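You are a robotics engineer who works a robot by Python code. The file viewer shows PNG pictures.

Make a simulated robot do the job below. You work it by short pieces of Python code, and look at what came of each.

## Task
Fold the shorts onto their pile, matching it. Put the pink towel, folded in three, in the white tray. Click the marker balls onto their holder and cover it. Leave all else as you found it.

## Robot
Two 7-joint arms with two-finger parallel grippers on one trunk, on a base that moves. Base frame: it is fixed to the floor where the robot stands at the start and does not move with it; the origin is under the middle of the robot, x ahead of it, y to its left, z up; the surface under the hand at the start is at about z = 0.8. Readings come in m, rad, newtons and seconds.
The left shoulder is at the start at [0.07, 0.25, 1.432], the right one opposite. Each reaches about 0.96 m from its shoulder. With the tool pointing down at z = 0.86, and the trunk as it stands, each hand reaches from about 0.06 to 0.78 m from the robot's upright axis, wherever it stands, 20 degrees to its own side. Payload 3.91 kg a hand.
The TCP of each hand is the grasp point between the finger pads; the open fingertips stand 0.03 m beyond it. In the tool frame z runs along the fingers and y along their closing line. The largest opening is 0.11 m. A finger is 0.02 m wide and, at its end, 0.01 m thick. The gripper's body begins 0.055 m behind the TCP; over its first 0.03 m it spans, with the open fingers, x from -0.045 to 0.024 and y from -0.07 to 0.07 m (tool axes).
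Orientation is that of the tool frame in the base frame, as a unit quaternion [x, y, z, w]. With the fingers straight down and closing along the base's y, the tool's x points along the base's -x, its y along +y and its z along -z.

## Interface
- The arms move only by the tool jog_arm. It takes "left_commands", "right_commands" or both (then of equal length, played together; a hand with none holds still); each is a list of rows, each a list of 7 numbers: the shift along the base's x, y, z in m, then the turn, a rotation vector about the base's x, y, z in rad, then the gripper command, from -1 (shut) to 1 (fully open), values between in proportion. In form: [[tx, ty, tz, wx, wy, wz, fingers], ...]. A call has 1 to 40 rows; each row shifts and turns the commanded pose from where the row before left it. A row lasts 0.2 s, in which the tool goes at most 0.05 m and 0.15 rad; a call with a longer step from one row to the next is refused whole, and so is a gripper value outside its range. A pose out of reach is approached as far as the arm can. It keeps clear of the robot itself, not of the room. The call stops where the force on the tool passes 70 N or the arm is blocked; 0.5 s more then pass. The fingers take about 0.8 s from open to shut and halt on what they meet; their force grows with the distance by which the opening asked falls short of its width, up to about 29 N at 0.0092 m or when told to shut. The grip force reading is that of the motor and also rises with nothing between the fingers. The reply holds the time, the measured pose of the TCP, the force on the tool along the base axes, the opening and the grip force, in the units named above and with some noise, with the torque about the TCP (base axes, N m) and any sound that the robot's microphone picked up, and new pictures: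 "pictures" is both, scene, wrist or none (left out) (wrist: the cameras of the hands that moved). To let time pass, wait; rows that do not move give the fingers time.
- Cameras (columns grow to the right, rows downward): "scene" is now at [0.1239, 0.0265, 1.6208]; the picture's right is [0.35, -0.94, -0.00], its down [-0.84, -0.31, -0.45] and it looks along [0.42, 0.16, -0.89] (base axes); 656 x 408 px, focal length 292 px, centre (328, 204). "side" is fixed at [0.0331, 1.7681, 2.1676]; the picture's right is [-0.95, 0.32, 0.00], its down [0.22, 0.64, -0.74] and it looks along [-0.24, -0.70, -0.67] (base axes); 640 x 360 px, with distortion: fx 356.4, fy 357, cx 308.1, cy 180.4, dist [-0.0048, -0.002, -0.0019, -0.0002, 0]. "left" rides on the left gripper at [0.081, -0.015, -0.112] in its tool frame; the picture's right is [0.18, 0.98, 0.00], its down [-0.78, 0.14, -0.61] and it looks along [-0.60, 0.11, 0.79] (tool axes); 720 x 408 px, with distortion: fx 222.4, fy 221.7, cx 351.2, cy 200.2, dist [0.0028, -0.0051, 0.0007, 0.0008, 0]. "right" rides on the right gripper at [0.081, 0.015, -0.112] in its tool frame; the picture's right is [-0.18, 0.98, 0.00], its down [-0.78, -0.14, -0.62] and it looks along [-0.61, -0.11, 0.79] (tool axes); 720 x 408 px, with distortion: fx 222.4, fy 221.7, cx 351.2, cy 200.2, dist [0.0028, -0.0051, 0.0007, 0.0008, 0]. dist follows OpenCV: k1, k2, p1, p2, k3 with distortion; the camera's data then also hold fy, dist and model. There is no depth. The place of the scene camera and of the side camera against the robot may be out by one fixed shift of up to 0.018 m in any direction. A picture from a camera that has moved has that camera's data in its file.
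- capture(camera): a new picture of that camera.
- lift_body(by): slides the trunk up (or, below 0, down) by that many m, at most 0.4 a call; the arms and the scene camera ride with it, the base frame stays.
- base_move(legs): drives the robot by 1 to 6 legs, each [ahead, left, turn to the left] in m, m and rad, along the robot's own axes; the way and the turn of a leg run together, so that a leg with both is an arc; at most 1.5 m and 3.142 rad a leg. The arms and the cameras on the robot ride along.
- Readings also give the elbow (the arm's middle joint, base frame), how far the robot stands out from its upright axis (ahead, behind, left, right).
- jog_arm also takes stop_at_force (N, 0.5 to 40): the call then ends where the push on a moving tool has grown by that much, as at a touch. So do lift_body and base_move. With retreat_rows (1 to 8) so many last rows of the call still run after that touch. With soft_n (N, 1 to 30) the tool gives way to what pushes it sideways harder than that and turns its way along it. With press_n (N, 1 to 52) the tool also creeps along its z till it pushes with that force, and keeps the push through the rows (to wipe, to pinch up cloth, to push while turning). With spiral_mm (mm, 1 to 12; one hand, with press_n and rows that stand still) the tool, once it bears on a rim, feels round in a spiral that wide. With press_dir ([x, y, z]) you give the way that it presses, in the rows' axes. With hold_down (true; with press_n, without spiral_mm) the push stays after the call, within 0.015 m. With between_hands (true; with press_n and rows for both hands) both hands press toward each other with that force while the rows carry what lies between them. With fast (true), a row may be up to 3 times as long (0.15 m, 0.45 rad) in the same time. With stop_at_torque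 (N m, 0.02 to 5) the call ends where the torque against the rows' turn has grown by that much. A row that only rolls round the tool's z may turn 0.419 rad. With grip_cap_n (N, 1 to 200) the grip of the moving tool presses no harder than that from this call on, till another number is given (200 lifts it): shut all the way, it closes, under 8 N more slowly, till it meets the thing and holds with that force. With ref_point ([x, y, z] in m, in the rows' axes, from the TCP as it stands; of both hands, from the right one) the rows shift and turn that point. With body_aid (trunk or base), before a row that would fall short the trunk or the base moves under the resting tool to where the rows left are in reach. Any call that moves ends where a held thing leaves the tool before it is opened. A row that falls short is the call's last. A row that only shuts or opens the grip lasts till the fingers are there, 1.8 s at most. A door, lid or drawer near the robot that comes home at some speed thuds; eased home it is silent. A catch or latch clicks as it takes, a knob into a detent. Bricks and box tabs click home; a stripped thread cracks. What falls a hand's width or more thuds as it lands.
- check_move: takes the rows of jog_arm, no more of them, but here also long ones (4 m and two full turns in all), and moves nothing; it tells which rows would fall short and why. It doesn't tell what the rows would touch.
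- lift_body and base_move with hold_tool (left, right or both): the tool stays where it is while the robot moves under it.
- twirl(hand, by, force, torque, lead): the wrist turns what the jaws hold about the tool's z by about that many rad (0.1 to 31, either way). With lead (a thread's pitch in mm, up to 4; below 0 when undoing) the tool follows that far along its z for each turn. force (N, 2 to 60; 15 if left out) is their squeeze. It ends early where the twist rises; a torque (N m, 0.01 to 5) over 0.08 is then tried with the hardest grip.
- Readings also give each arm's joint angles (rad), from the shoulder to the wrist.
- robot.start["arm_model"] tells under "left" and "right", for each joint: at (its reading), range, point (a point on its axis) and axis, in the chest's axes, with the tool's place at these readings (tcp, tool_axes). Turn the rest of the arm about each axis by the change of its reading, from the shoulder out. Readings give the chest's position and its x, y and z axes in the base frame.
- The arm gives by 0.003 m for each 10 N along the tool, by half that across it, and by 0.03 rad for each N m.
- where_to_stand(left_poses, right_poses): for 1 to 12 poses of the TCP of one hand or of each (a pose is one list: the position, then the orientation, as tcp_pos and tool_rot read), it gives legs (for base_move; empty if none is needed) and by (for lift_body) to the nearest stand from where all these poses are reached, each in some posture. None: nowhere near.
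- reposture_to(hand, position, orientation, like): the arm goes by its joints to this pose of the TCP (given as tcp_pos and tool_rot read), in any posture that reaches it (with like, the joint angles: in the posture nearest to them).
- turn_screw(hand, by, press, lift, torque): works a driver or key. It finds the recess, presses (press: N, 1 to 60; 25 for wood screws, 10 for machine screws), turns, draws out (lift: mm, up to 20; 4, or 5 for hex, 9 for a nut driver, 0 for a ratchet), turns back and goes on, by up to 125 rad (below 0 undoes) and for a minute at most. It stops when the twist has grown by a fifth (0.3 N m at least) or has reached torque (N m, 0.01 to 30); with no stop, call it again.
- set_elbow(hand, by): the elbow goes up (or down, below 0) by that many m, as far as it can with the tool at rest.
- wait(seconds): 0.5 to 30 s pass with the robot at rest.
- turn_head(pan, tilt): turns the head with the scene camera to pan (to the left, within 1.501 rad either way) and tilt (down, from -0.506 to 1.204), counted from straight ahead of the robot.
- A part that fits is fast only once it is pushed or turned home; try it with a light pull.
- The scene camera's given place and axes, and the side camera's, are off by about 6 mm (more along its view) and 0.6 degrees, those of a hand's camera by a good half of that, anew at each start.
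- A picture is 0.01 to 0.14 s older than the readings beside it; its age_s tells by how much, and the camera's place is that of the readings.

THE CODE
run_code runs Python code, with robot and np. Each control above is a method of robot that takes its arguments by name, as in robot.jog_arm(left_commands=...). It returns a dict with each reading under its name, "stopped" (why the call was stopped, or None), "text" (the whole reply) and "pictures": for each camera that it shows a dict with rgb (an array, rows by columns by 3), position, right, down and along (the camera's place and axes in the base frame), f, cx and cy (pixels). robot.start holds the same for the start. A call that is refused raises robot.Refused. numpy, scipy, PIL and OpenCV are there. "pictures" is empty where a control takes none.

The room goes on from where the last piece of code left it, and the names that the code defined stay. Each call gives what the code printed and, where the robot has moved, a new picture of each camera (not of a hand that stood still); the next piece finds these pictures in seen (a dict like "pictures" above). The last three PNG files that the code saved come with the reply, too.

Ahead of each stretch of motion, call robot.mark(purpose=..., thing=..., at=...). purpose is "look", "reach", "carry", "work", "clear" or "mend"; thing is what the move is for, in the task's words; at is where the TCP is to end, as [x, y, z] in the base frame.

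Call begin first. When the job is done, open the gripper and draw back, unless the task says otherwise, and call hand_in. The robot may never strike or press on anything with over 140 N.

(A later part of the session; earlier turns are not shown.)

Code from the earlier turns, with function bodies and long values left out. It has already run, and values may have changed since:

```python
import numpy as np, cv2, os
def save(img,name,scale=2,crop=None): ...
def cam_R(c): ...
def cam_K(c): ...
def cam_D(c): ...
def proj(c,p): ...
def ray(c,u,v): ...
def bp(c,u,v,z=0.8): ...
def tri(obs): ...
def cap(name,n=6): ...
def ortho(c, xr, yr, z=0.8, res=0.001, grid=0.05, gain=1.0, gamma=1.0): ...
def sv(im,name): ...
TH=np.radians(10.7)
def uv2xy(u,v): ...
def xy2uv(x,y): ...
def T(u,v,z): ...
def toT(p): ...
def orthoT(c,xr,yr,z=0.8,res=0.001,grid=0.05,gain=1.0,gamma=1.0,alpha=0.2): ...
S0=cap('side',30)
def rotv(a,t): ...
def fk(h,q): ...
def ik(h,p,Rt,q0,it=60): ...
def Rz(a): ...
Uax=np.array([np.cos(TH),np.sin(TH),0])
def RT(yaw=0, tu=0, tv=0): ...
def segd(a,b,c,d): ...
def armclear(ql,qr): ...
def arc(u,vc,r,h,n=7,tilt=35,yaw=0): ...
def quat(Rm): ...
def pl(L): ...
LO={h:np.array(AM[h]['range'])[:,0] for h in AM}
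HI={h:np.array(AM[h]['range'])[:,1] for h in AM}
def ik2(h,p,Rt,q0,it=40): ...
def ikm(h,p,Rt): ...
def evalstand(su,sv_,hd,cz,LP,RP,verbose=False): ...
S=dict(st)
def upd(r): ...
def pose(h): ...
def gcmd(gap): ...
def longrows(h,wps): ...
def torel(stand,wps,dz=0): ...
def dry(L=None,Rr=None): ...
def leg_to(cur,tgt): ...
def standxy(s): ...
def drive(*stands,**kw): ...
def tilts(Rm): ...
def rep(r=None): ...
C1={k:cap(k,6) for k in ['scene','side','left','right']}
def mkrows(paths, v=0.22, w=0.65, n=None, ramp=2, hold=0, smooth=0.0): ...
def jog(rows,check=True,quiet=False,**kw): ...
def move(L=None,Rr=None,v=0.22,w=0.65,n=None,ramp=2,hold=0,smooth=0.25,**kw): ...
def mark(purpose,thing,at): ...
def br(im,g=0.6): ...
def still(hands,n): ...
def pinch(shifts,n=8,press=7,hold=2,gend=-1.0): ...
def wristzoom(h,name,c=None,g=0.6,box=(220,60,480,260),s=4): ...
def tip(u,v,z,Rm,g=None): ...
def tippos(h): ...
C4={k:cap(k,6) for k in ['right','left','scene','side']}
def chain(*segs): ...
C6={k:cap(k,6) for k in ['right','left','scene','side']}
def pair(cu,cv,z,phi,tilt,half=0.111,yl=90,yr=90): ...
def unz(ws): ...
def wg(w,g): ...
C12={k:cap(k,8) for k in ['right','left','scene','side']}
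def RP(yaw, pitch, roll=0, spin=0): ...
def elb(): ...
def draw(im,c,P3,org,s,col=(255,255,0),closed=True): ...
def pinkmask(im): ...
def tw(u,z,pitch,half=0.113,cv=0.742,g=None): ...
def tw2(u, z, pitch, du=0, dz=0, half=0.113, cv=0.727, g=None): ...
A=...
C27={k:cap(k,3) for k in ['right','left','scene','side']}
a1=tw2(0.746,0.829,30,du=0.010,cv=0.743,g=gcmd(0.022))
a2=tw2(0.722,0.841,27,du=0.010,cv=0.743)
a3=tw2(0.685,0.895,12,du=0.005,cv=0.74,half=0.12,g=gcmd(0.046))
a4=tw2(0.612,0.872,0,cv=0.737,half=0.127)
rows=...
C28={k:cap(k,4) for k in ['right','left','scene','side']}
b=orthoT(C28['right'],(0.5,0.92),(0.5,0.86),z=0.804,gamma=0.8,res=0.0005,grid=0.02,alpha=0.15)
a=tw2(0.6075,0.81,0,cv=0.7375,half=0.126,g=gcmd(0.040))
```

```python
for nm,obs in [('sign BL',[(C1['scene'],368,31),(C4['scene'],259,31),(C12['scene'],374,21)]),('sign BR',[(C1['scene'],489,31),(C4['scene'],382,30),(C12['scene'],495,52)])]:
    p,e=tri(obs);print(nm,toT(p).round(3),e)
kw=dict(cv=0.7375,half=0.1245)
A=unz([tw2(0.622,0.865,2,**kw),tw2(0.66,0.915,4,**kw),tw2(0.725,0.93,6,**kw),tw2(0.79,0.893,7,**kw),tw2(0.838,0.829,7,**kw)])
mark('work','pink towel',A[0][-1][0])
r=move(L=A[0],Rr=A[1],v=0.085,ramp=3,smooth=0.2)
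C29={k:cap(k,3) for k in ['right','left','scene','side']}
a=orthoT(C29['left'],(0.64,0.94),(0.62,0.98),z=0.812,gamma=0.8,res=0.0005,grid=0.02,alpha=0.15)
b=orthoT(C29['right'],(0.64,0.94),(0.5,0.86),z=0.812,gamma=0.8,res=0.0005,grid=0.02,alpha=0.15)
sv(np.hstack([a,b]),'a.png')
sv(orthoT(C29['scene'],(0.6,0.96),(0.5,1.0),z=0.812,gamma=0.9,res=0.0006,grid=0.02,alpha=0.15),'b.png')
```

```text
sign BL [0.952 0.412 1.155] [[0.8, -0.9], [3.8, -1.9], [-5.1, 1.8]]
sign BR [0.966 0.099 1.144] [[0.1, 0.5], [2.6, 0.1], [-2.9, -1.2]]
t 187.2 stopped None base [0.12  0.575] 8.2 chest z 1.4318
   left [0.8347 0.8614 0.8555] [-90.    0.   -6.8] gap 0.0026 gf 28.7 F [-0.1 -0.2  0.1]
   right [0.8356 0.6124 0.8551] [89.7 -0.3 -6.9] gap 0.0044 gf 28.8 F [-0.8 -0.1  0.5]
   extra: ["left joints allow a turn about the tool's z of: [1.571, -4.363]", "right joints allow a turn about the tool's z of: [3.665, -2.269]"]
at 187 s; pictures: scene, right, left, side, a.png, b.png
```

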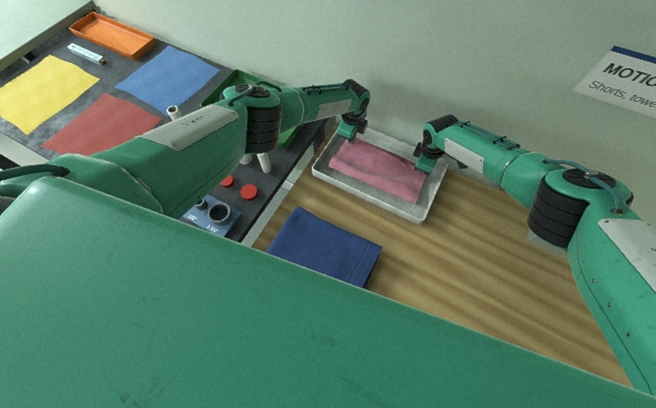

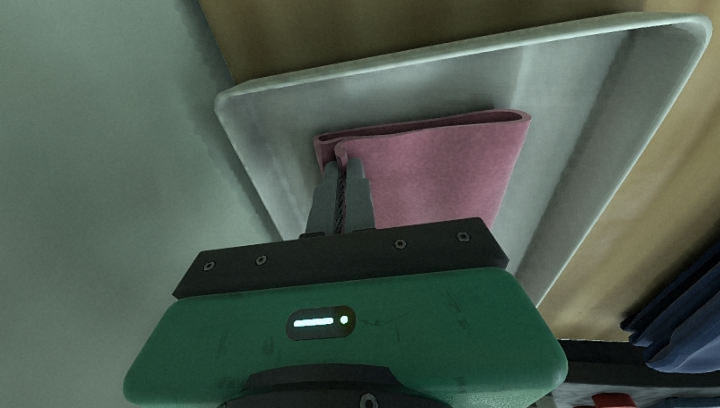

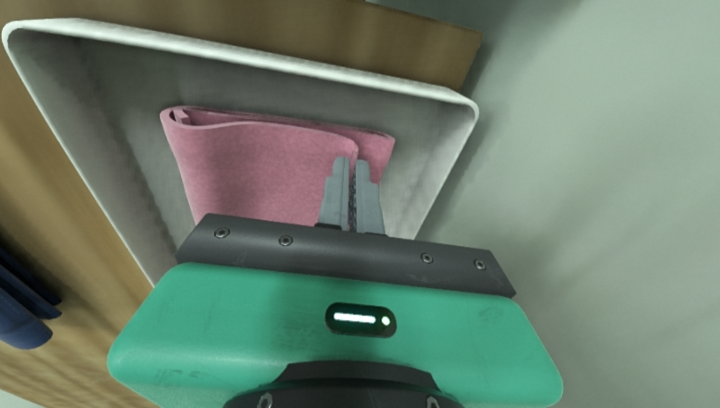

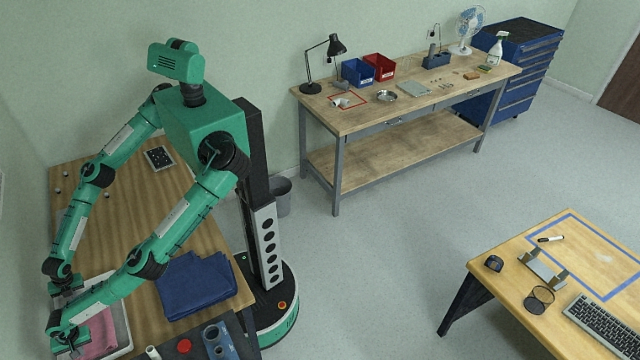

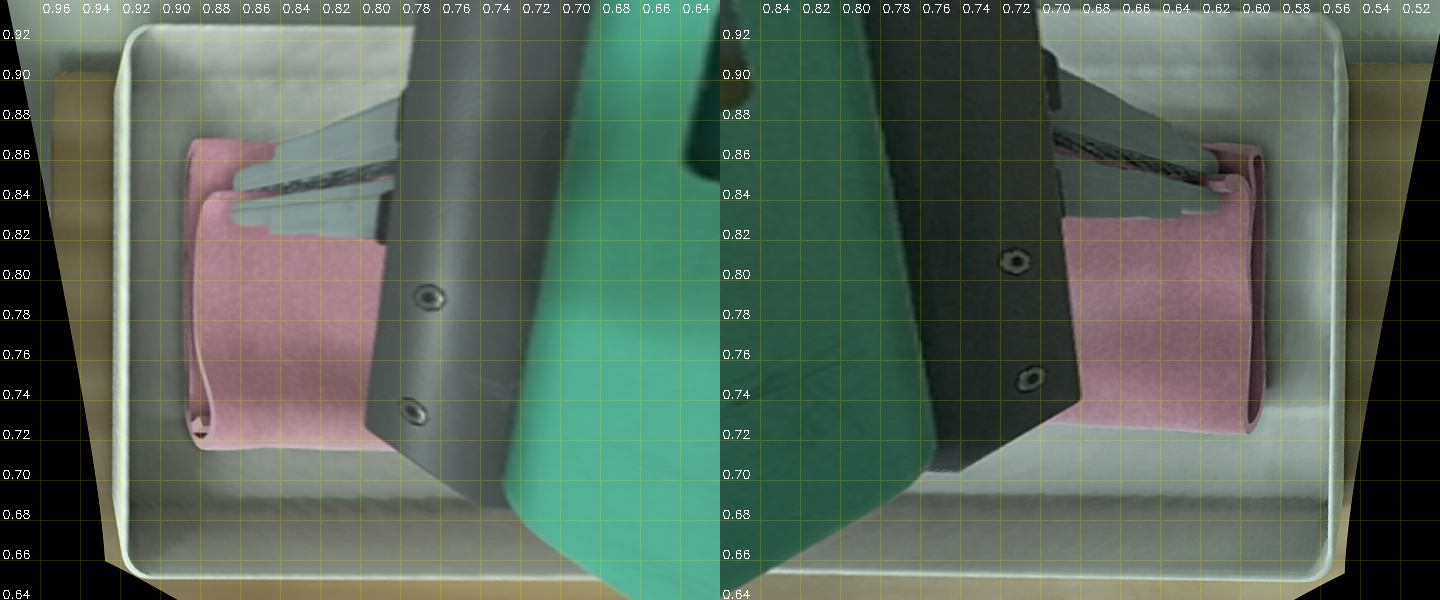

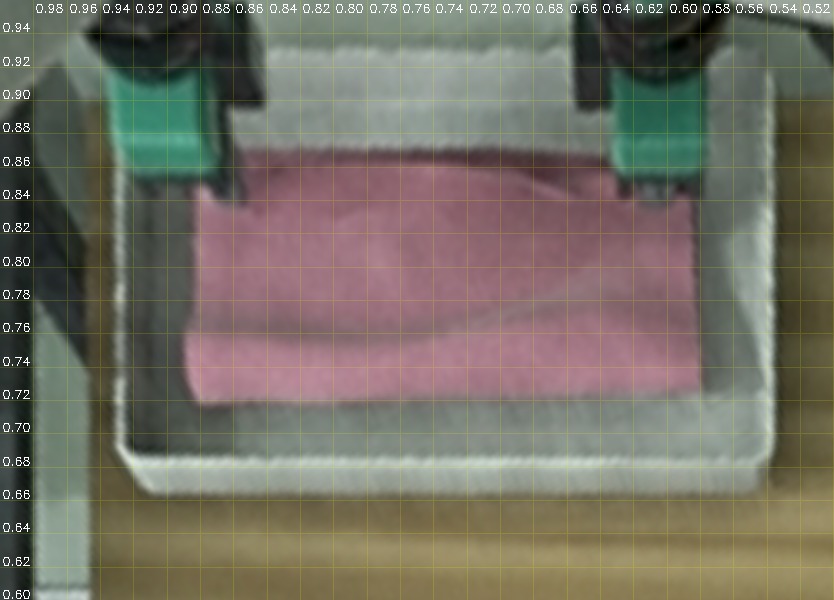

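```python
a1=tw2(0.836,0.829,7,g=gcmd(0.022),**kw);a2=tw2(0.862,0.833,13,**kw);a3=tw2(0.85,0.885,15,g=gcmd(0.04),**kw)
a4=(tip(0.76,0.87,0.97,RP(0,10,0,-90)),tip(0.72,0.52,0.97,RP(0,10,0,70)))
rows=chain(({'left':[a1[0]],'right':[a1[1]]},dict(n=3,ramp=0,hold=1)),({'left':[a2[0]],'right':[a2[1]]},dict(n=3,ramp=0)),({'left':[a3[0],a4[0]],'right':[a3[1],a4[1]]},dict(v=0.14,w=0.5,smooth=0.2)))
mark('clear','pink towel',a4[0][0])
r=jog(rows)
C30={k:cap(k,4) for k in ['right','left','scene','side']}
a=orthoT(C30['left'],(0.64,0.94),(0.54,0.98),z=0.812,gamma=0.8,res=0.0006,grid=0.02,alpha=0.1)
b=orthoT(C30['right'],(0.64,0.94),(0.5,0.94),z=0.812,gamma=0.8,res=0.0006,grid=0.02,alpha=0.1)
sv(np.hstack([a,b]),'a.png')
sv(orthoT(C30['scene'],(0.6,0.96),(0.5,1.0),z=0.812,gamma=0.9,res=0.0006,grid=0.02,alpha=0.15),'b.png')
```

```text
t 192.0 stopped None base [0.12  0.575] 8.2 chest z 1.4313
   left [0.7543 0.8707 0.9994] [-90.4  -0.1 -10.2] gap 0.0398 gf 0.0 F [ 0.1 -0.  -0.2]
   right [0.7142 0.5202 1.0005] [ 69.9  -0.1 -10.1] gap 0.0395 gf 0.1 F [-0.4 -0.4  0.1]
   extra: ["left joints allow a turn about the tool's z of: [2.269, -4.712]", "right joints allow a turn about the tool's z of: [3.84, -3.316]"]
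at 192 s; pictures: scene, right, left, side, a.png, b.png
```

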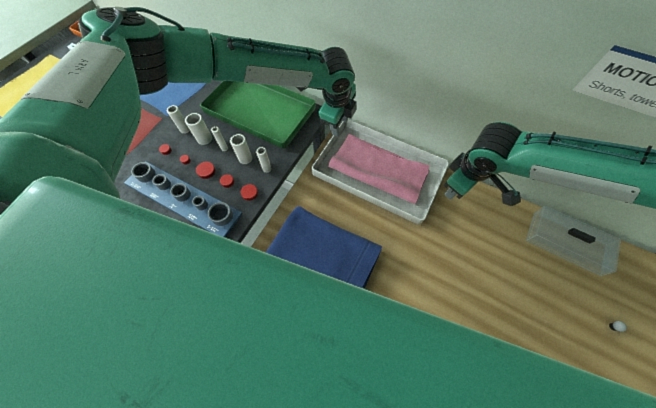

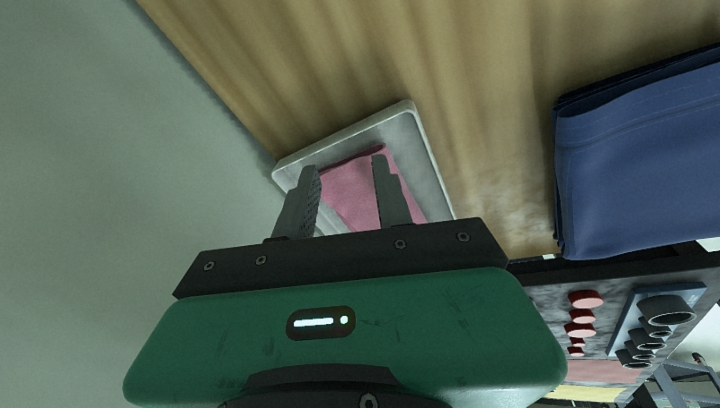

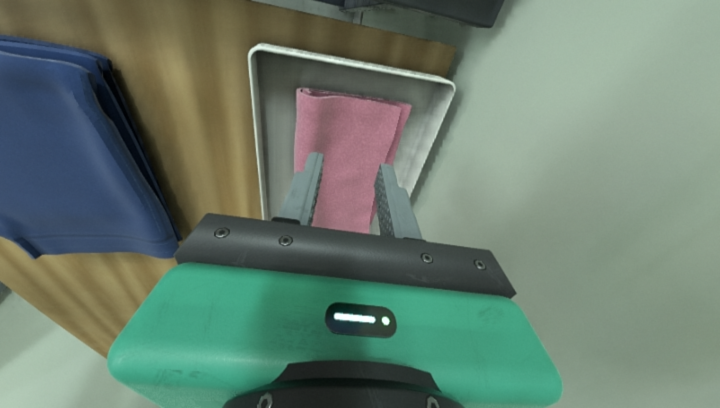

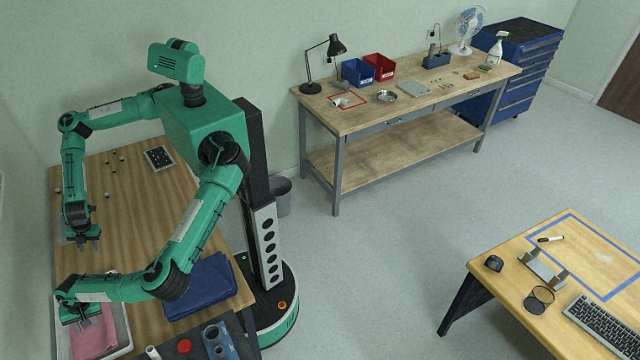

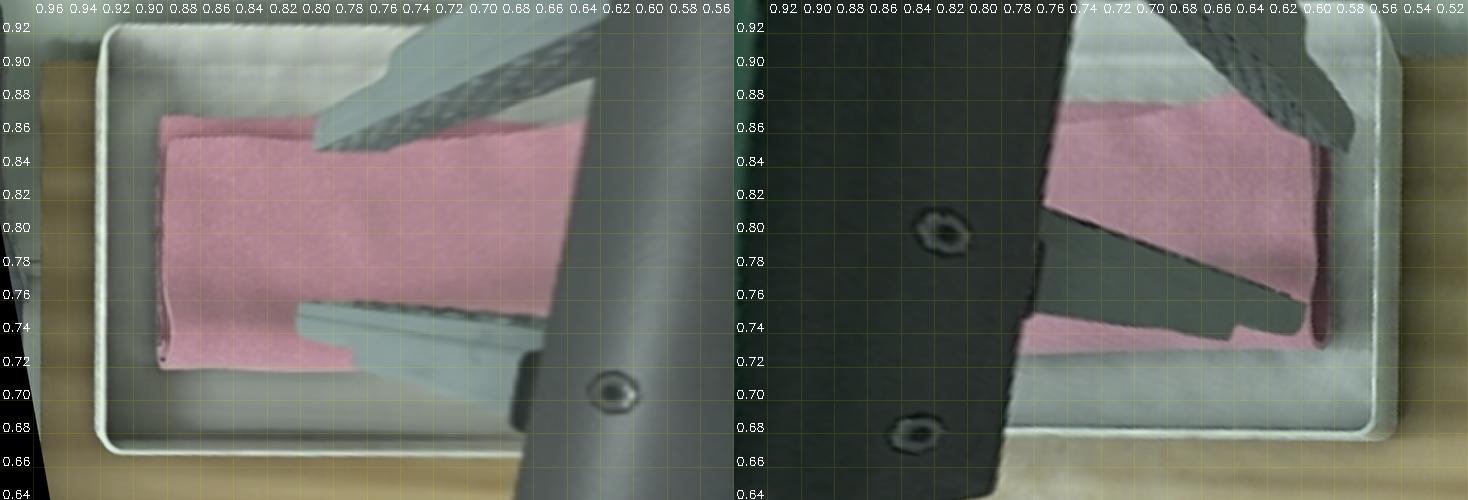

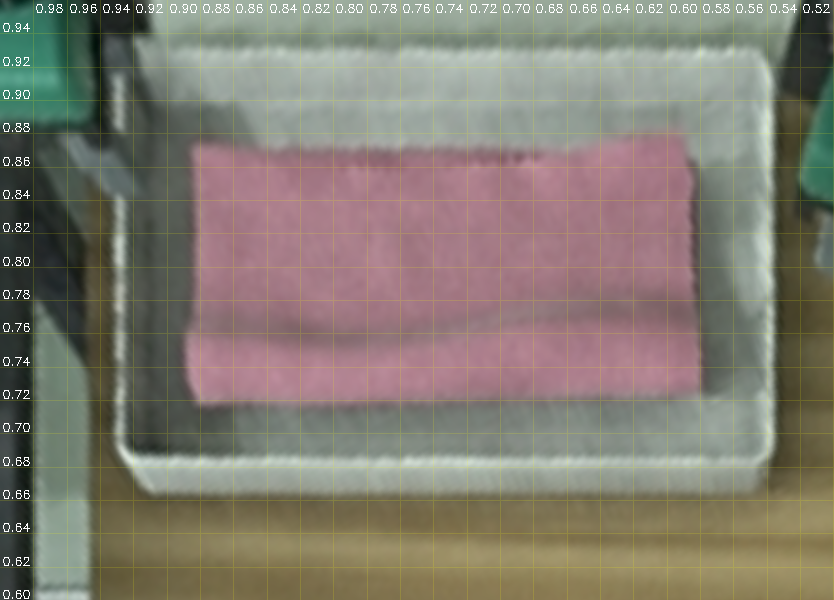

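```python
a=cv2.resize(br(C29['left']['rgb'],0.9)[90:160,145:285],None,fx=9,fy=9,interpolation=cv2.INTER_CUBIC)
b=cv2.resize(br(C30['left']['rgb'],0.9)[70:140,280:420],None,fx=9,fy=9,interpolation=cv2.INTER_CUBIC)
sv(np.vstack([a,b]),'a.png')
def planeview(c,v0,ur,zr,res=0.0002):
    us=np.arange(ur[0],ur[1],res);zs=np.arange(zr[1],zr[0],-res);Uu,Zz=np.meshgrid(us,zs)
    xy=uv2xy(Uu.ravel(),np.full(Uu.size,v0));uv=proj(c,np.stack([xy[0],xy[1],Zz.ravel()],1)).astype(np.float32)
    im=br(cv2.remap(c['rgb'],uv[:,0].reshape(Uu.shape),uv[:,1].reshape(Uu.shape),cv2.INTER_CUBIC),0.8).copy()
    for z in np.arange(zr[0],zr[1],0.01):
        r=int((zr[1]-z)/res);cv2.line(im,(0,r),(30,r),(255,255,0),1);cv2.putText(im,'%.2f'%z,(32,r),0,0.4,(255,255,0),1)
    return im
sv(np.vstack([planeview(C29['left'],0.886,(0.69,0.9),(0.78,0.86)),planeview(C29['right'],0.588,(0.69,0.9),(0.78,0.86)),planeview(C30['right'],0.588,(0.69,0.9),(0.78,0.86))]),'b.png')
save(br(C30['side']['rgb'],0.9),'c.png',10,(45,290,145,360))
```

```text
at 192 s; pictures: a.png, b.png, c.png
```

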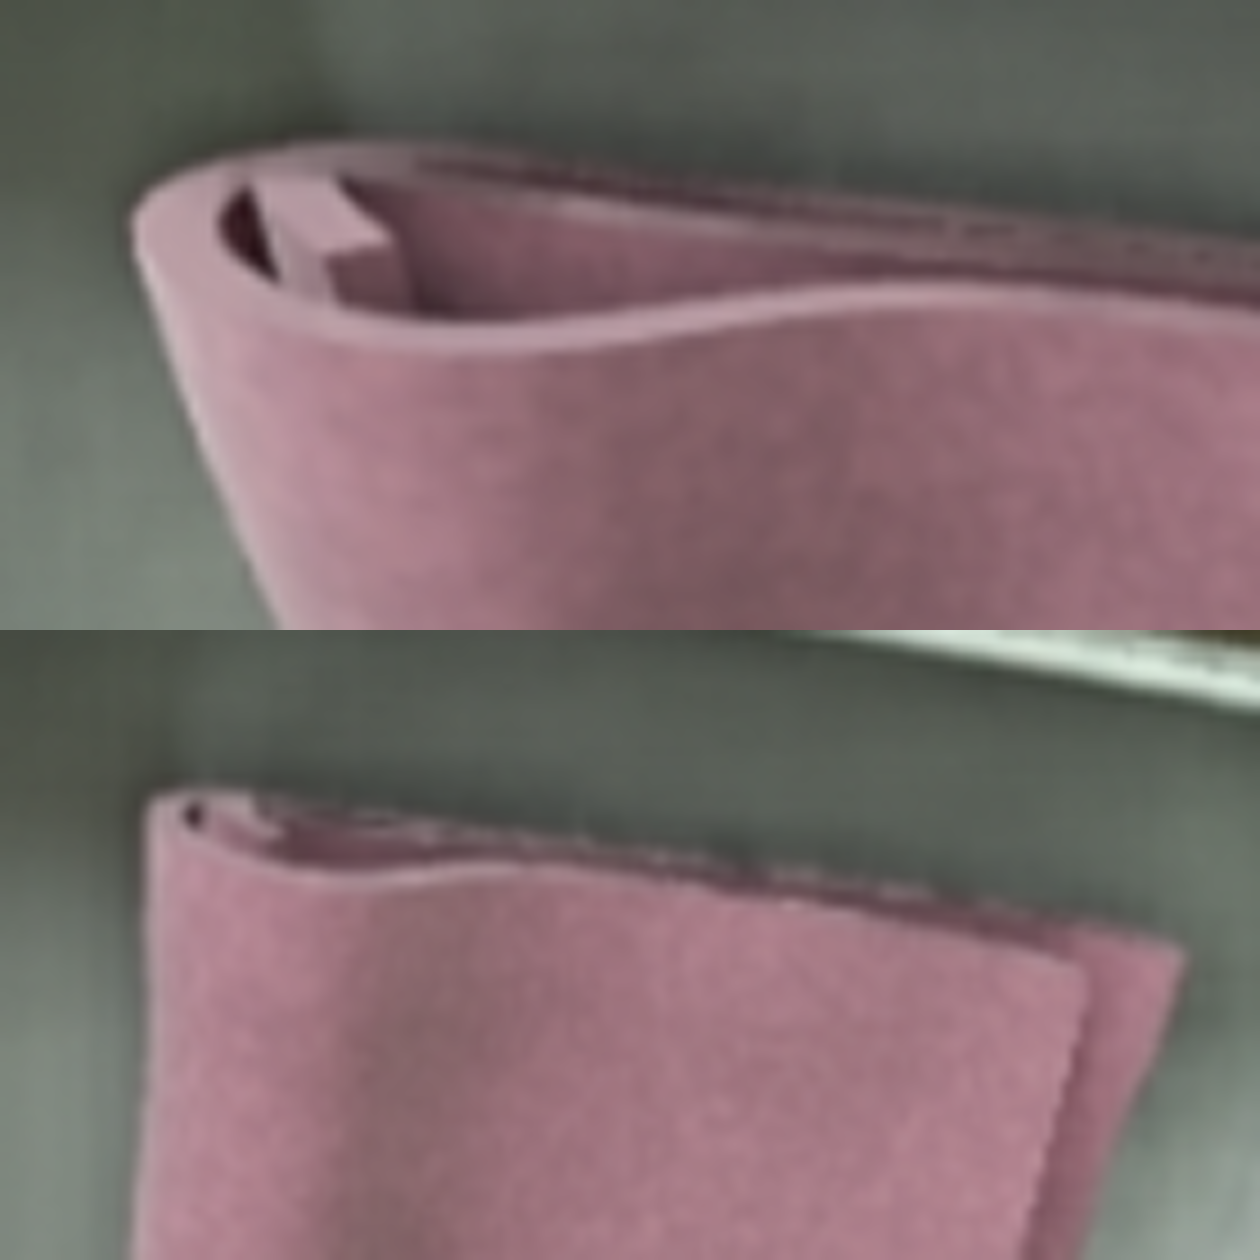

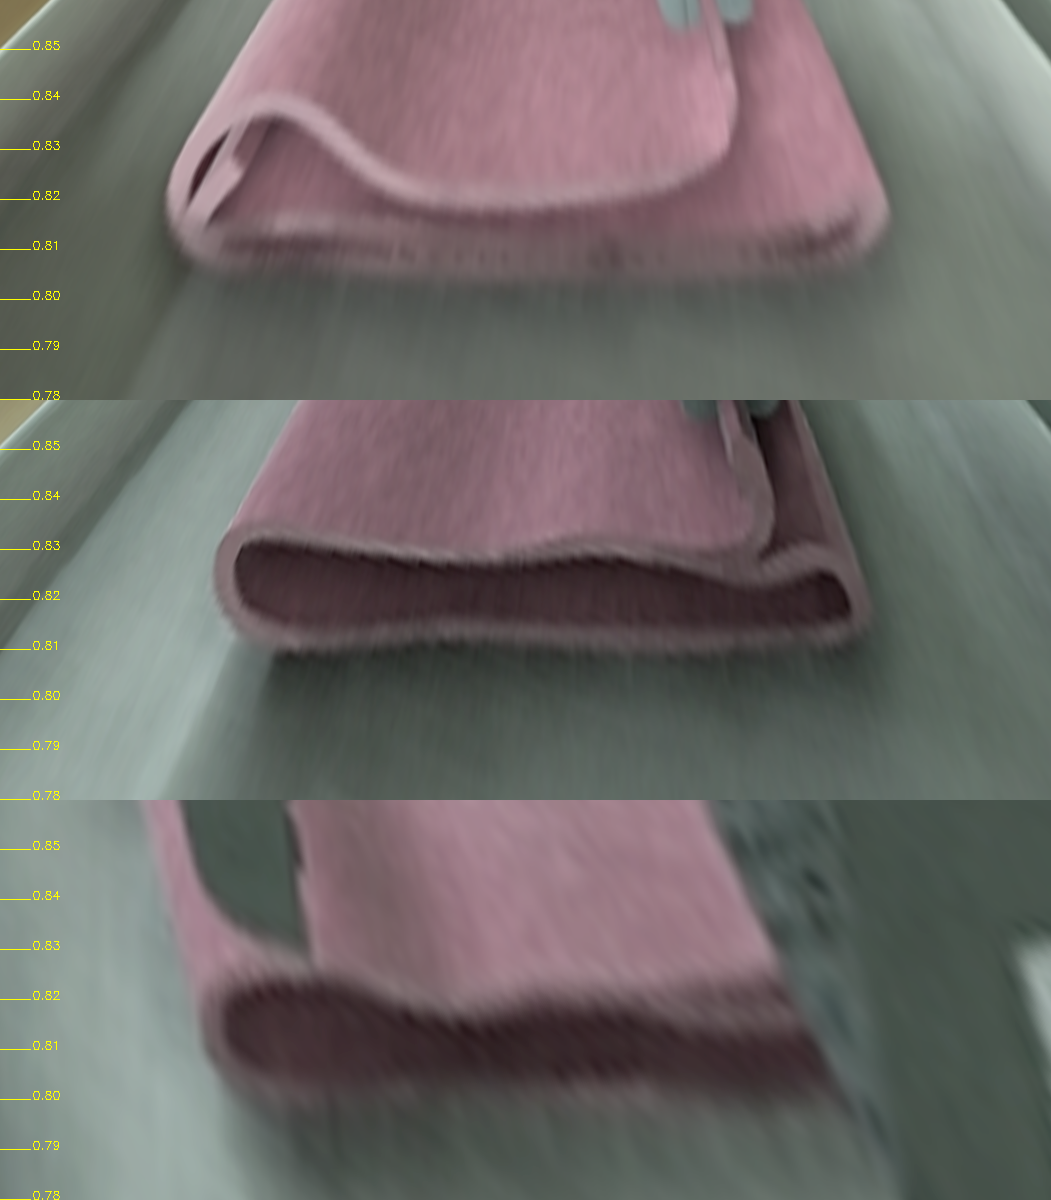

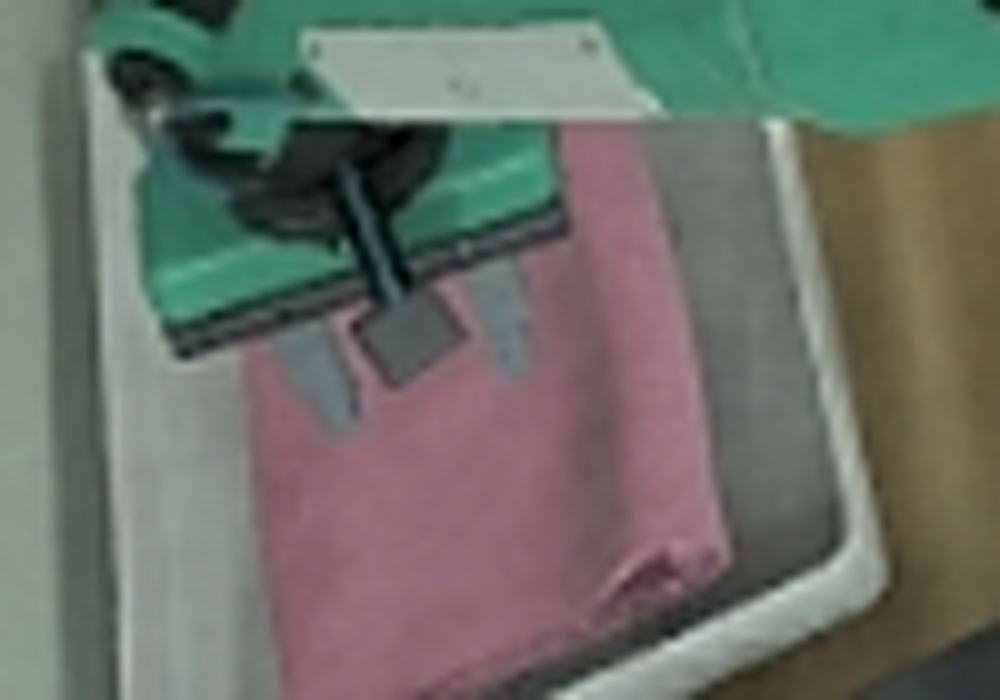

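```python
balls={'L1':(0.64,0.005),'L2':(0.865,-0.155),'L3':(0.825,-0.295),'L4':(0.52,-0.285),'S1':(0.785,-0.10),'S2':(0.58,-0.19),'S3':(0.605,-0.30),'S4':(0.55,-0.375)}
posts=[(0.335,-0.11),(0.35,-0.265),(0.285,-0.115),(0.30,-0.27)]
def armtest(s,cz,verbose=False):
    c=T(s[0],s[1],cz);Rb=Rz(TH+np.radians(s[2]));w=0;mg=9;res=[]
    for nm,(u,v),z in [(k,b,0.835) for k,b in balls.items()]+[('p',p,z) for p in posts for z in (0.85,0.90)]+[('cov',(0.83,0.15),0.88),('cov2',(0.32,-0.185),0.95)]:
        q,e=ikm('left',Rb.T@(T(u,v,z)-c),Rb.T@RT(-87));w=max(w,e);m=min((q-LO['left']).min(),(HI['left']-q).min());mg=min(mg,m)
        if verbose: print(nm,q.round(2),round(e,3),toT(Rb@fk('left',q)[2][3]+c).round(2))
    return round(w,3),round(mg,2)
for s in [(0.14,0.0,-40),(0.14,0.0,-48),(0.13,0.0,-55),(0.14,0.04,-48),(0.14,-0.03,-42)]:
    print(s,[(cz,armtest(s,cz)) for cz in (1.43,1.36,1.30)])
for nm,(u,v),z in [('bin rim',(277,186),0.3),('bench corner',(291,88),0.85),('bench front',(340,135),0.85),('bench leg foot',(302,178),0.0)]: print(nm,toT(bp(S0,u,v,z)).round(2))
```

```text
(0.14, 0.0, -40) [(1.43, (np.float64(0.0), np.float64(0.31))), (1.36, (np.float64(0.0), np.float64(0.28))), (1.3, (np.float64(0.0), np.float64(0.16)))]
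(0.14, 0.0, -48) [(1.43, (np.float64(0.0), np.float64(0.35))), (1.36, (np.float64(0.0), np.float64(0.22))), (1.3, (np.float64(0.0), np.float64(0.1)))]
(0.13, 0.0, -55) [(1.43, (np.float64(0.0), np.float64(0.35))), (1.36, (np.float64(0.0), np.float64(0.17))), (1.3, (np.float64(0.181), np.float64(0.13)))]
(0.14, 0.04, -48) [(1.43, (np.float64(0.0), np.float64(0.35))), (1.36, (np.float64(0.0), np.float64(0.3))), (1.3, (np.float64(0.0), np.float64(0.19)))]
(0.14, -0.03, -42) [(1.43, (np.float64(0.0), np.float64(0.34))), (1.36, (np.float64(0.0), np.float64(0.21))), (1.3, (np.float64(0.168), np.float64(0.11)))]
bin rim [-0.42 -0.12  0.3 ]
bench corner [-0.76 -0.51  0.85]
bench front [-0.75  0.19  0.85]
bench leg foot [-0.79 -0.4   0.  ]
at 192 s; pictures: none, as the robot has not moved
```

```python
s5=(0.125,0.005,-48);print(armtest(s5,1.43))
Rl=RP(0,0,0,-90)
ready=torel(s5,[tip(0.64,0.005,0.99,RT(-87))])[0]
L=[tip(0.742,0.85,0.86,Rl,-1.0),tip(0.742,0.85,0.817,Rl),tip(0.742,0.85,0.817,Rl),tip(0.742,0.83,0.85,Rl),tip(0.742,0.77,0.85,Rl),tip(0.742,0.755,0.817,Rl),tip(0.742,0.755,0.817,Rl),tip(0.735,0.77,0.90,Rl)]
rl=chain(({'left':L[:1]},dict(n=5,ramp=1)),({'left':L[1:2]},dict(n=4,ramp=1,hold=2)),({'left':L[3:6]},dict(n=8,ramp=1,smooth=0.08,hold=2)),({'left':L[7:]},dict(n=4,ramp=1)))['left']
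Rr=[tip(0.42,0.31,0.99,RT(45)),tip(0.10,0.215,0.95,RT(25)),tip(0.035,0.21,0.80,RT(20)),tip(0.03,0.21,0.60,RT(20))]
rr_=mkrows({'right':Rr},v=0.235,smooth=0.3)['right']
print(len(rl),len(rr_))
n=max(len(rl),len(rr_))
pad=lambda r_,n:r_+[[0,0,0,0,0,0,r_[-1][6]]]*(n-len(r_))
rows={'left':pad(rl,n),'right':pad(rr_,n)}
print(robot.check_move(left_commands=rows['left'],right_commands=rows['right'])['text'])
```

```text
(np.float64(0.0), np.float64(0.36))
25 25
right hand would fall short: row 10, 11, 12, 13, 14, 15 (row 10: joint 4 at its end (1 is at the shoulder); short by 0.012 m and 0.017 rad; another posture of the arm reaches the last pose; with body_aid the robot looks for a place from which the rows are in reach)
at 192 s; pictures: scene, side
```

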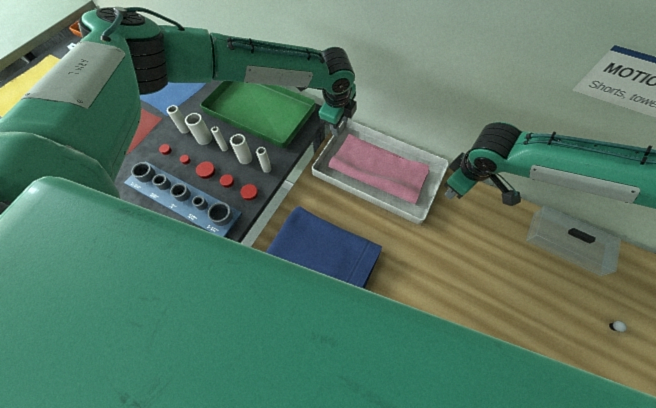

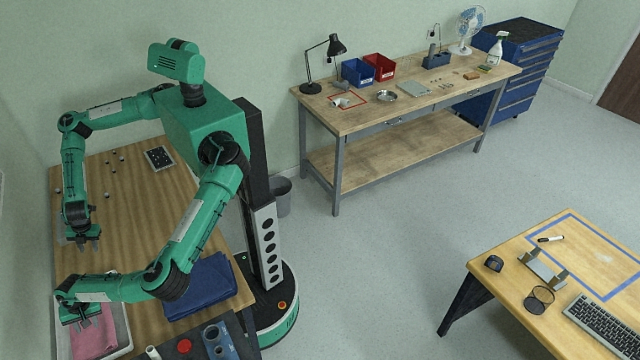

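```python
Rr=[tip(0.44,0.31,0.90,RT(45)),tip(0.11,0.20,0.885,RT(25)),tip(0.03,0.20,0.82,RT(20)),tip(0.025,0.205,0.60,RT(20))]
rr_=mkrows({'right':Rr},v=0.235,smooth=0.2)['right']
n=max(len(rl),len(rr_));rows={'left':pad(rl,n),'right':pad(rr_,n)}
mark('work','pink towel',T(0.742,0.755,0.847))
r=jog(rows);elb()
C31={k:cap(k,4) for k in ['left','scene','side']}
sv(orthoT(C31['scene'],(0.6,0.96),(0.5,1.0),z=0.812,gamma=0.9,res=0.0006,grid=0.02,alpha=0.15),'a.png')
save(br(C31['side']['rgb'],0.9),'c.png',10,(45,280,145,360))
```

```text
t 198.1 stopped None base [0.12  0.575] 8.2 chest z 1.4315
   left [0.7355 0.7695 0.9298] [-90.    0.2   0.3] gap 0.0 gf 22.0 F [ 0.2 -0.1 -0.3]
   right [0.0247 0.205  0.6299] [20.   0.1  0. ] gap 0.0395 gf 0.2 F [-0.3  0.1  0.1]
   extra: ["left joints allow a turn about the tool's z of: [2.269, -3.84]", "right joints allow a turn about the tool's z of: [4.363, -5.585]"]
   elbows [0.488 0.997 1.28 ] [0.221 0.096 1.114]
at 198 s; pictures: scene, right, left, side, a.png, c.png
```

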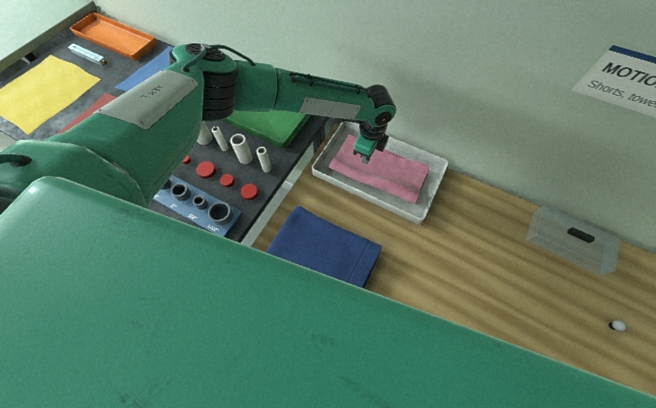

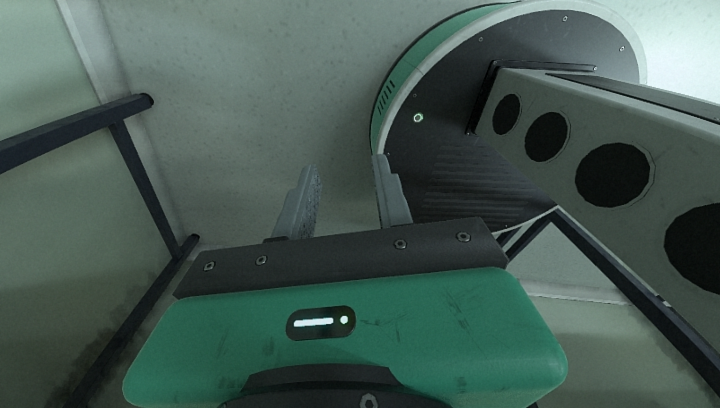

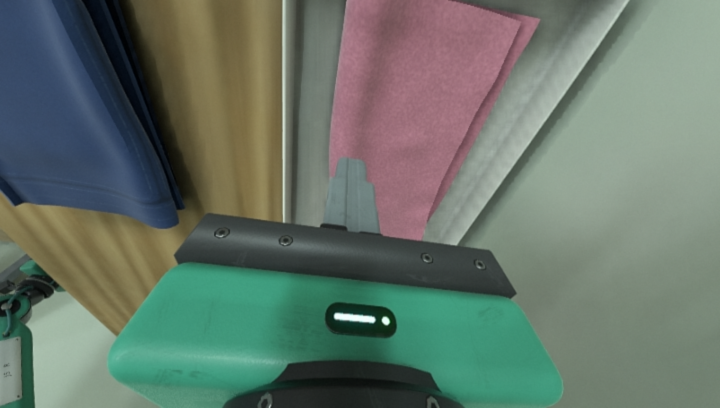

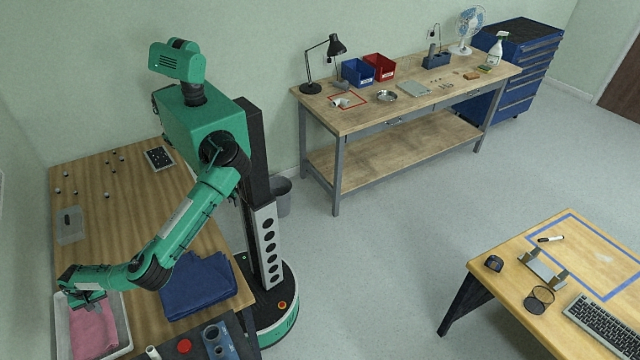

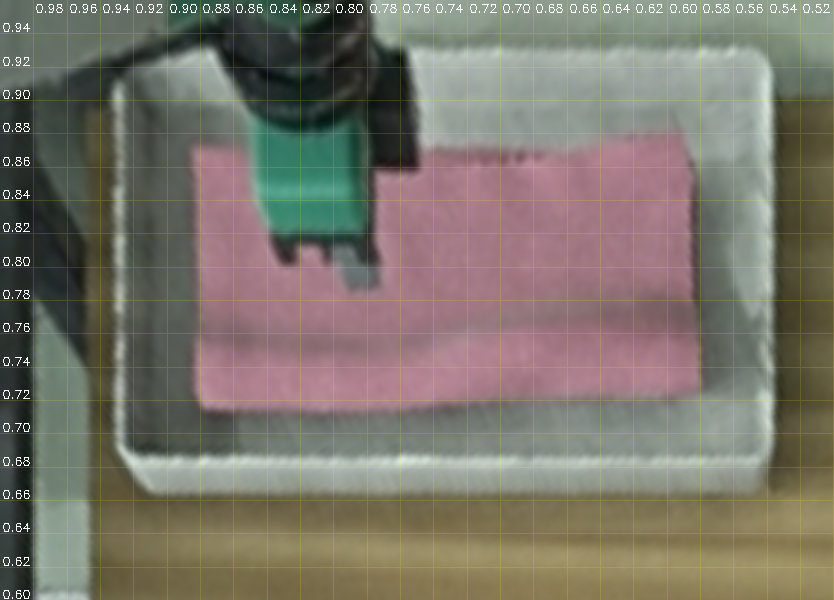

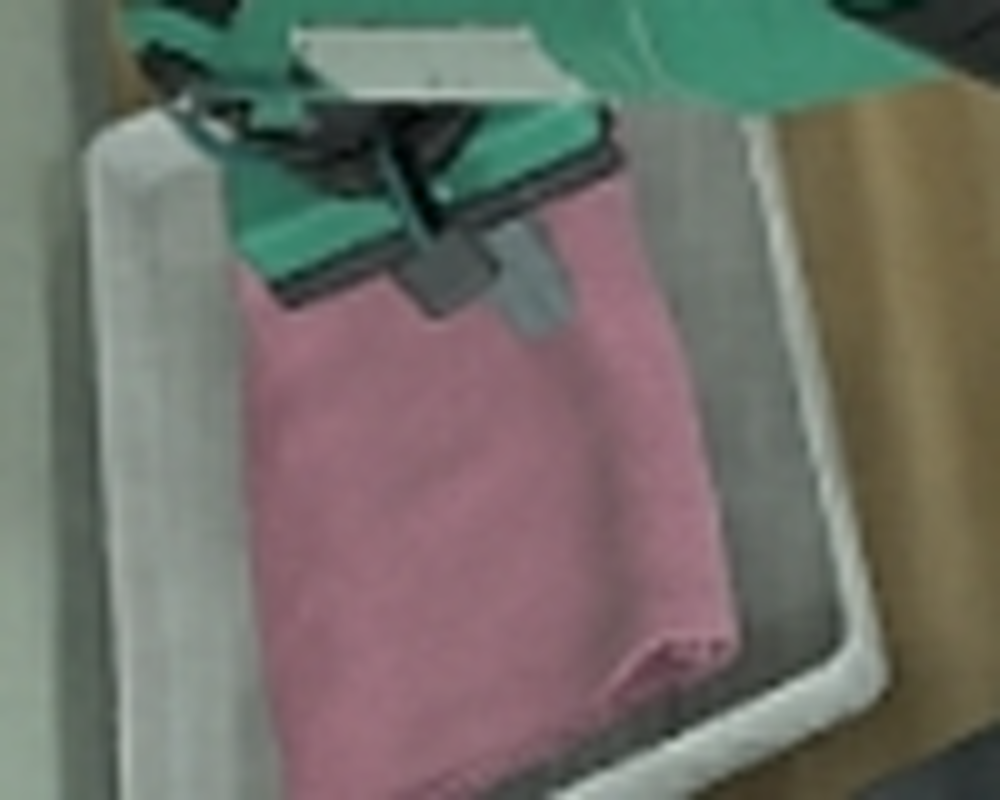

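```python
import inspect
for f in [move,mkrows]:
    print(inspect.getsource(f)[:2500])
print(toT(ready[0]),tilts(ready[1]),s5)
rep()
for nm,c in [('C1',C1),('C4',C4),('C6',C6)]:
    cc=c['right'];print(nm,toT(np.array(cc['position'])).round(3))
ims=[orthoT(c['right'],(0.2,0.45),(-0.35,-0.03),z=0.81,res=0.0006,gamma=0.7) for c in (C1,C4,C6)]
sv(np.hstack(ims),'holder.png')
```

```text
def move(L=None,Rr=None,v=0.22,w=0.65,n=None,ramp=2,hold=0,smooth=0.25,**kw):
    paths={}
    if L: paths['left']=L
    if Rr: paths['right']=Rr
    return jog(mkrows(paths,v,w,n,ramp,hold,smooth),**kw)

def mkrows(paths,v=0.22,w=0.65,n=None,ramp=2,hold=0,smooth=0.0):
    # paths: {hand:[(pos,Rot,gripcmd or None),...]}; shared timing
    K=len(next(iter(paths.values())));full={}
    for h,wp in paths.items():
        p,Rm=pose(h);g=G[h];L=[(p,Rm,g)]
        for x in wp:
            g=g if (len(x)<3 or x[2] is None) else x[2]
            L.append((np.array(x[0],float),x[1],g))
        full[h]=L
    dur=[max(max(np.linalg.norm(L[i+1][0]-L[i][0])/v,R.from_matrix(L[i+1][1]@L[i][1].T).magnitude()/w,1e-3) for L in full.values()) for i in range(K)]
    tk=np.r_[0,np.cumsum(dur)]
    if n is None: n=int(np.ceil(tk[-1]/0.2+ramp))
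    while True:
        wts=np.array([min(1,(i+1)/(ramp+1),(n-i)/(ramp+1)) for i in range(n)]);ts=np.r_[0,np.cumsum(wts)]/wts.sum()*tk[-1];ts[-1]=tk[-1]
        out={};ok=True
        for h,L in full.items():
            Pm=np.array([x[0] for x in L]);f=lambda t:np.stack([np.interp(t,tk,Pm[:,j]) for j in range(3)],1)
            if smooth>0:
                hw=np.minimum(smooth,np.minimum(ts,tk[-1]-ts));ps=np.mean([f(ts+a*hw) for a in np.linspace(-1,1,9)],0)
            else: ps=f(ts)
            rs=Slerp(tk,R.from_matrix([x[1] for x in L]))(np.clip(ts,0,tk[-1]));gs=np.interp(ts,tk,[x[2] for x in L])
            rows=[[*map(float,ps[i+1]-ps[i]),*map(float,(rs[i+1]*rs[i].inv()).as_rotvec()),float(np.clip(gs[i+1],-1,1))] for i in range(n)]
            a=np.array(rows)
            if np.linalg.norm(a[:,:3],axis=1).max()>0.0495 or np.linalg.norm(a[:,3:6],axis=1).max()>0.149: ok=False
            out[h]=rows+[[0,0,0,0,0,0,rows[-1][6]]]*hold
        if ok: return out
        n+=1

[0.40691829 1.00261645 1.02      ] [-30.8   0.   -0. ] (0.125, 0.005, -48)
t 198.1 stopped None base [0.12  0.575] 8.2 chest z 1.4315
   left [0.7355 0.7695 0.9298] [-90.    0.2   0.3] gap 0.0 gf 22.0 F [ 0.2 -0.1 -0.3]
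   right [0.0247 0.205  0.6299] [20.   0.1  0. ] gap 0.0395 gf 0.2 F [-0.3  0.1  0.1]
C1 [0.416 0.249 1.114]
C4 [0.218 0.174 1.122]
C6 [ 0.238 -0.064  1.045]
at 198 s; pictures: holder.png
```

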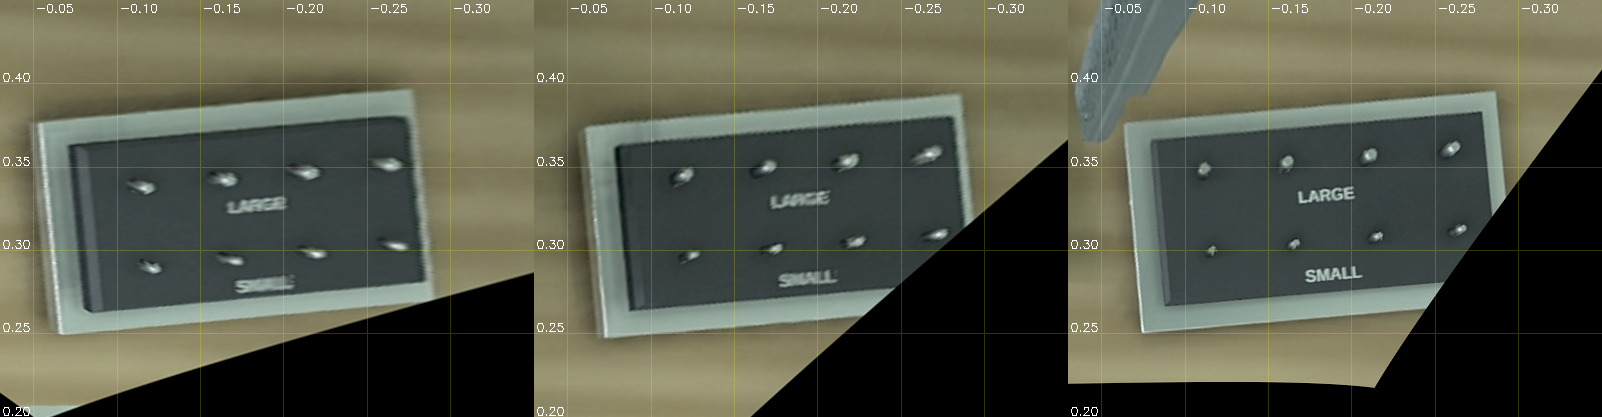

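```python
print(posts)
for s in [(0.125,0.005,-48),(0.125,0.025,-48),(0.125,0.04,-48),(0.125,0.025,-52),(0.115,0.025,-50)]:
    print(s,armtest(s,1.4315))
print(S['stands out'])
c=cap('side');save(br(c['rgb'],0.8),'side.png',2)
c=cap('scene');save(br(c['rgb'],0.8),'scene.png',2)
```

```text
[(0.335, -0.11), (0.35, -0.265), (0.285, -0.115), (0.3, -0.27)]
(0.125, 0.005, -48) (np.float64(0.0), np.float64(0.36))
(0.125, 0.025, -48) (np.float64(0.0), np.float64(0.36))
(0.125, 0.04, -48) (np.float64(0.0), np.float64(0.19))
(0.125, 0.025, -52) (np.float64(0.0), np.float64(0.37))
(0.115, 0.025, -50) (np.float64(0.0), np.float64(0.38))
[0.7, 0.29, 0.44, 0.57]
at 198 s; pictures: side.png, scene.png
```

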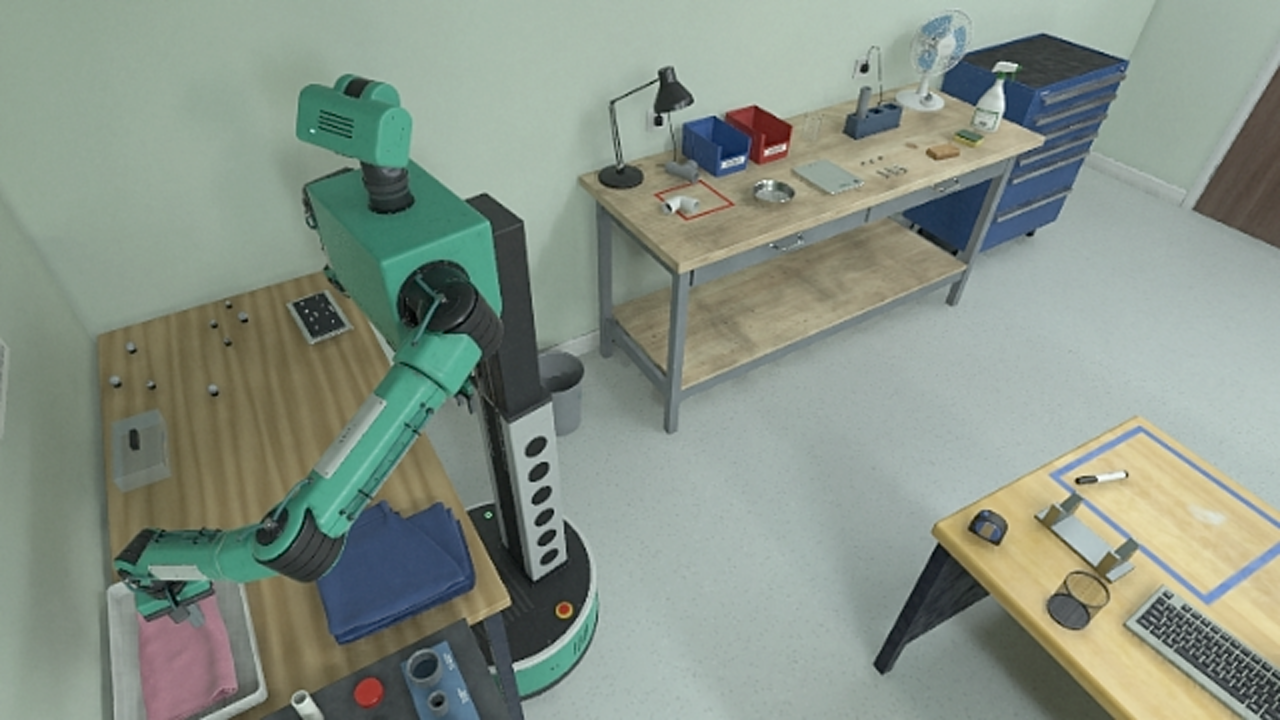

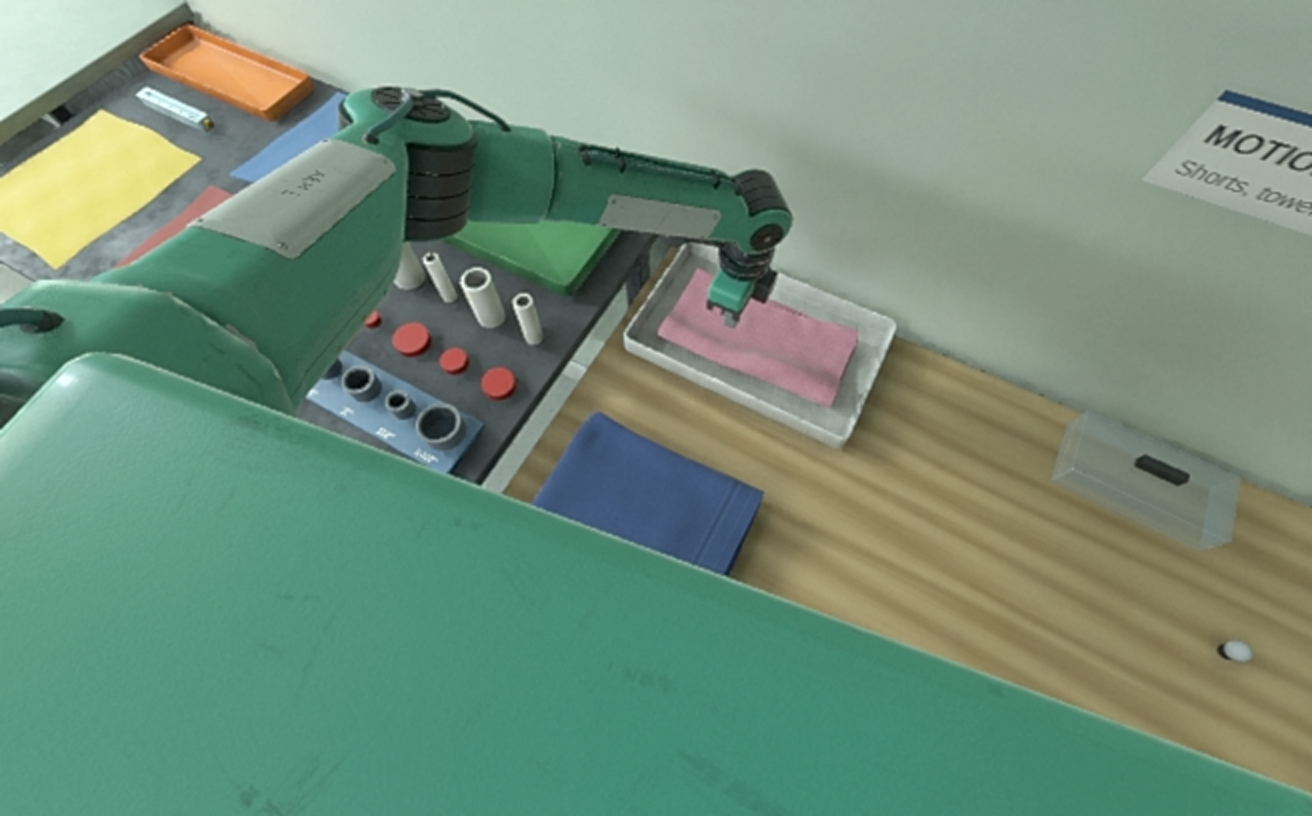

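```python
s5=(0.125,0.022,-49)
ready=torel(s5,[tip(0.64,0.02,0.99,RT(-87))])[0]
print(toT(ready[0]),tilts(ready[1]))
mark('reach','first large marker ball',T(0.64,0.02,1.02))
p,Rm=pose('left')
mid=(p+np.array([0,0,0.08])+0.15*(ready[0]-p)*[1,1,0],RT(-82),gcmd(0.02))
r=move(L=[mid,(ready[0],ready[1],gcmd(0.05))],v=0.22)
r=drive(s5)
print(S['stands out'],toT(np.array(S['right_elbow'])))
```

```text
[0.4010864  1.00646706 1.02      ] [-29.8   0.   -0. ]
t 201.7 stopped None base [0.12  0.575] 8.2 chest z 1.4316
   left [0.4019 1.0067 1.0198] [-29.8  -0.2   0.1] gap 0.0502 gf 0.0 F [ 0.1 -0.  -0.1]
   right [0.0248 0.206  0.63  ] [20.   0.1  0. ] gap 0.0395 gf 0.0 F [-0.1 -0.4 -0.1]
   extra: ["left joints allow a turn about the tool's z of: [3.316, -2.618]"]
t 205.4 stopped None base [0.114 0.021] -50.9 chest z 1.4315
   left [ 0.6288 -0.003   1.0206] [-88.8   0.    0.2] gap 0.0502 gf 0.0 F [-0.1 -0.2 -0.2]
   right [-0.2515 -0.0916  0.6298] [-38.9   0.1  -0. ] gap 0.0395 gf 0.2 F [-0.4 -0.2  0. ]
   extra: ['cut short: leg 1']
[0.4, 0.29, 0.72, 0.57] [-0.24517964 -0.31678636  1.114     ]
at 205 s; pictures: scene, right, left, side
```

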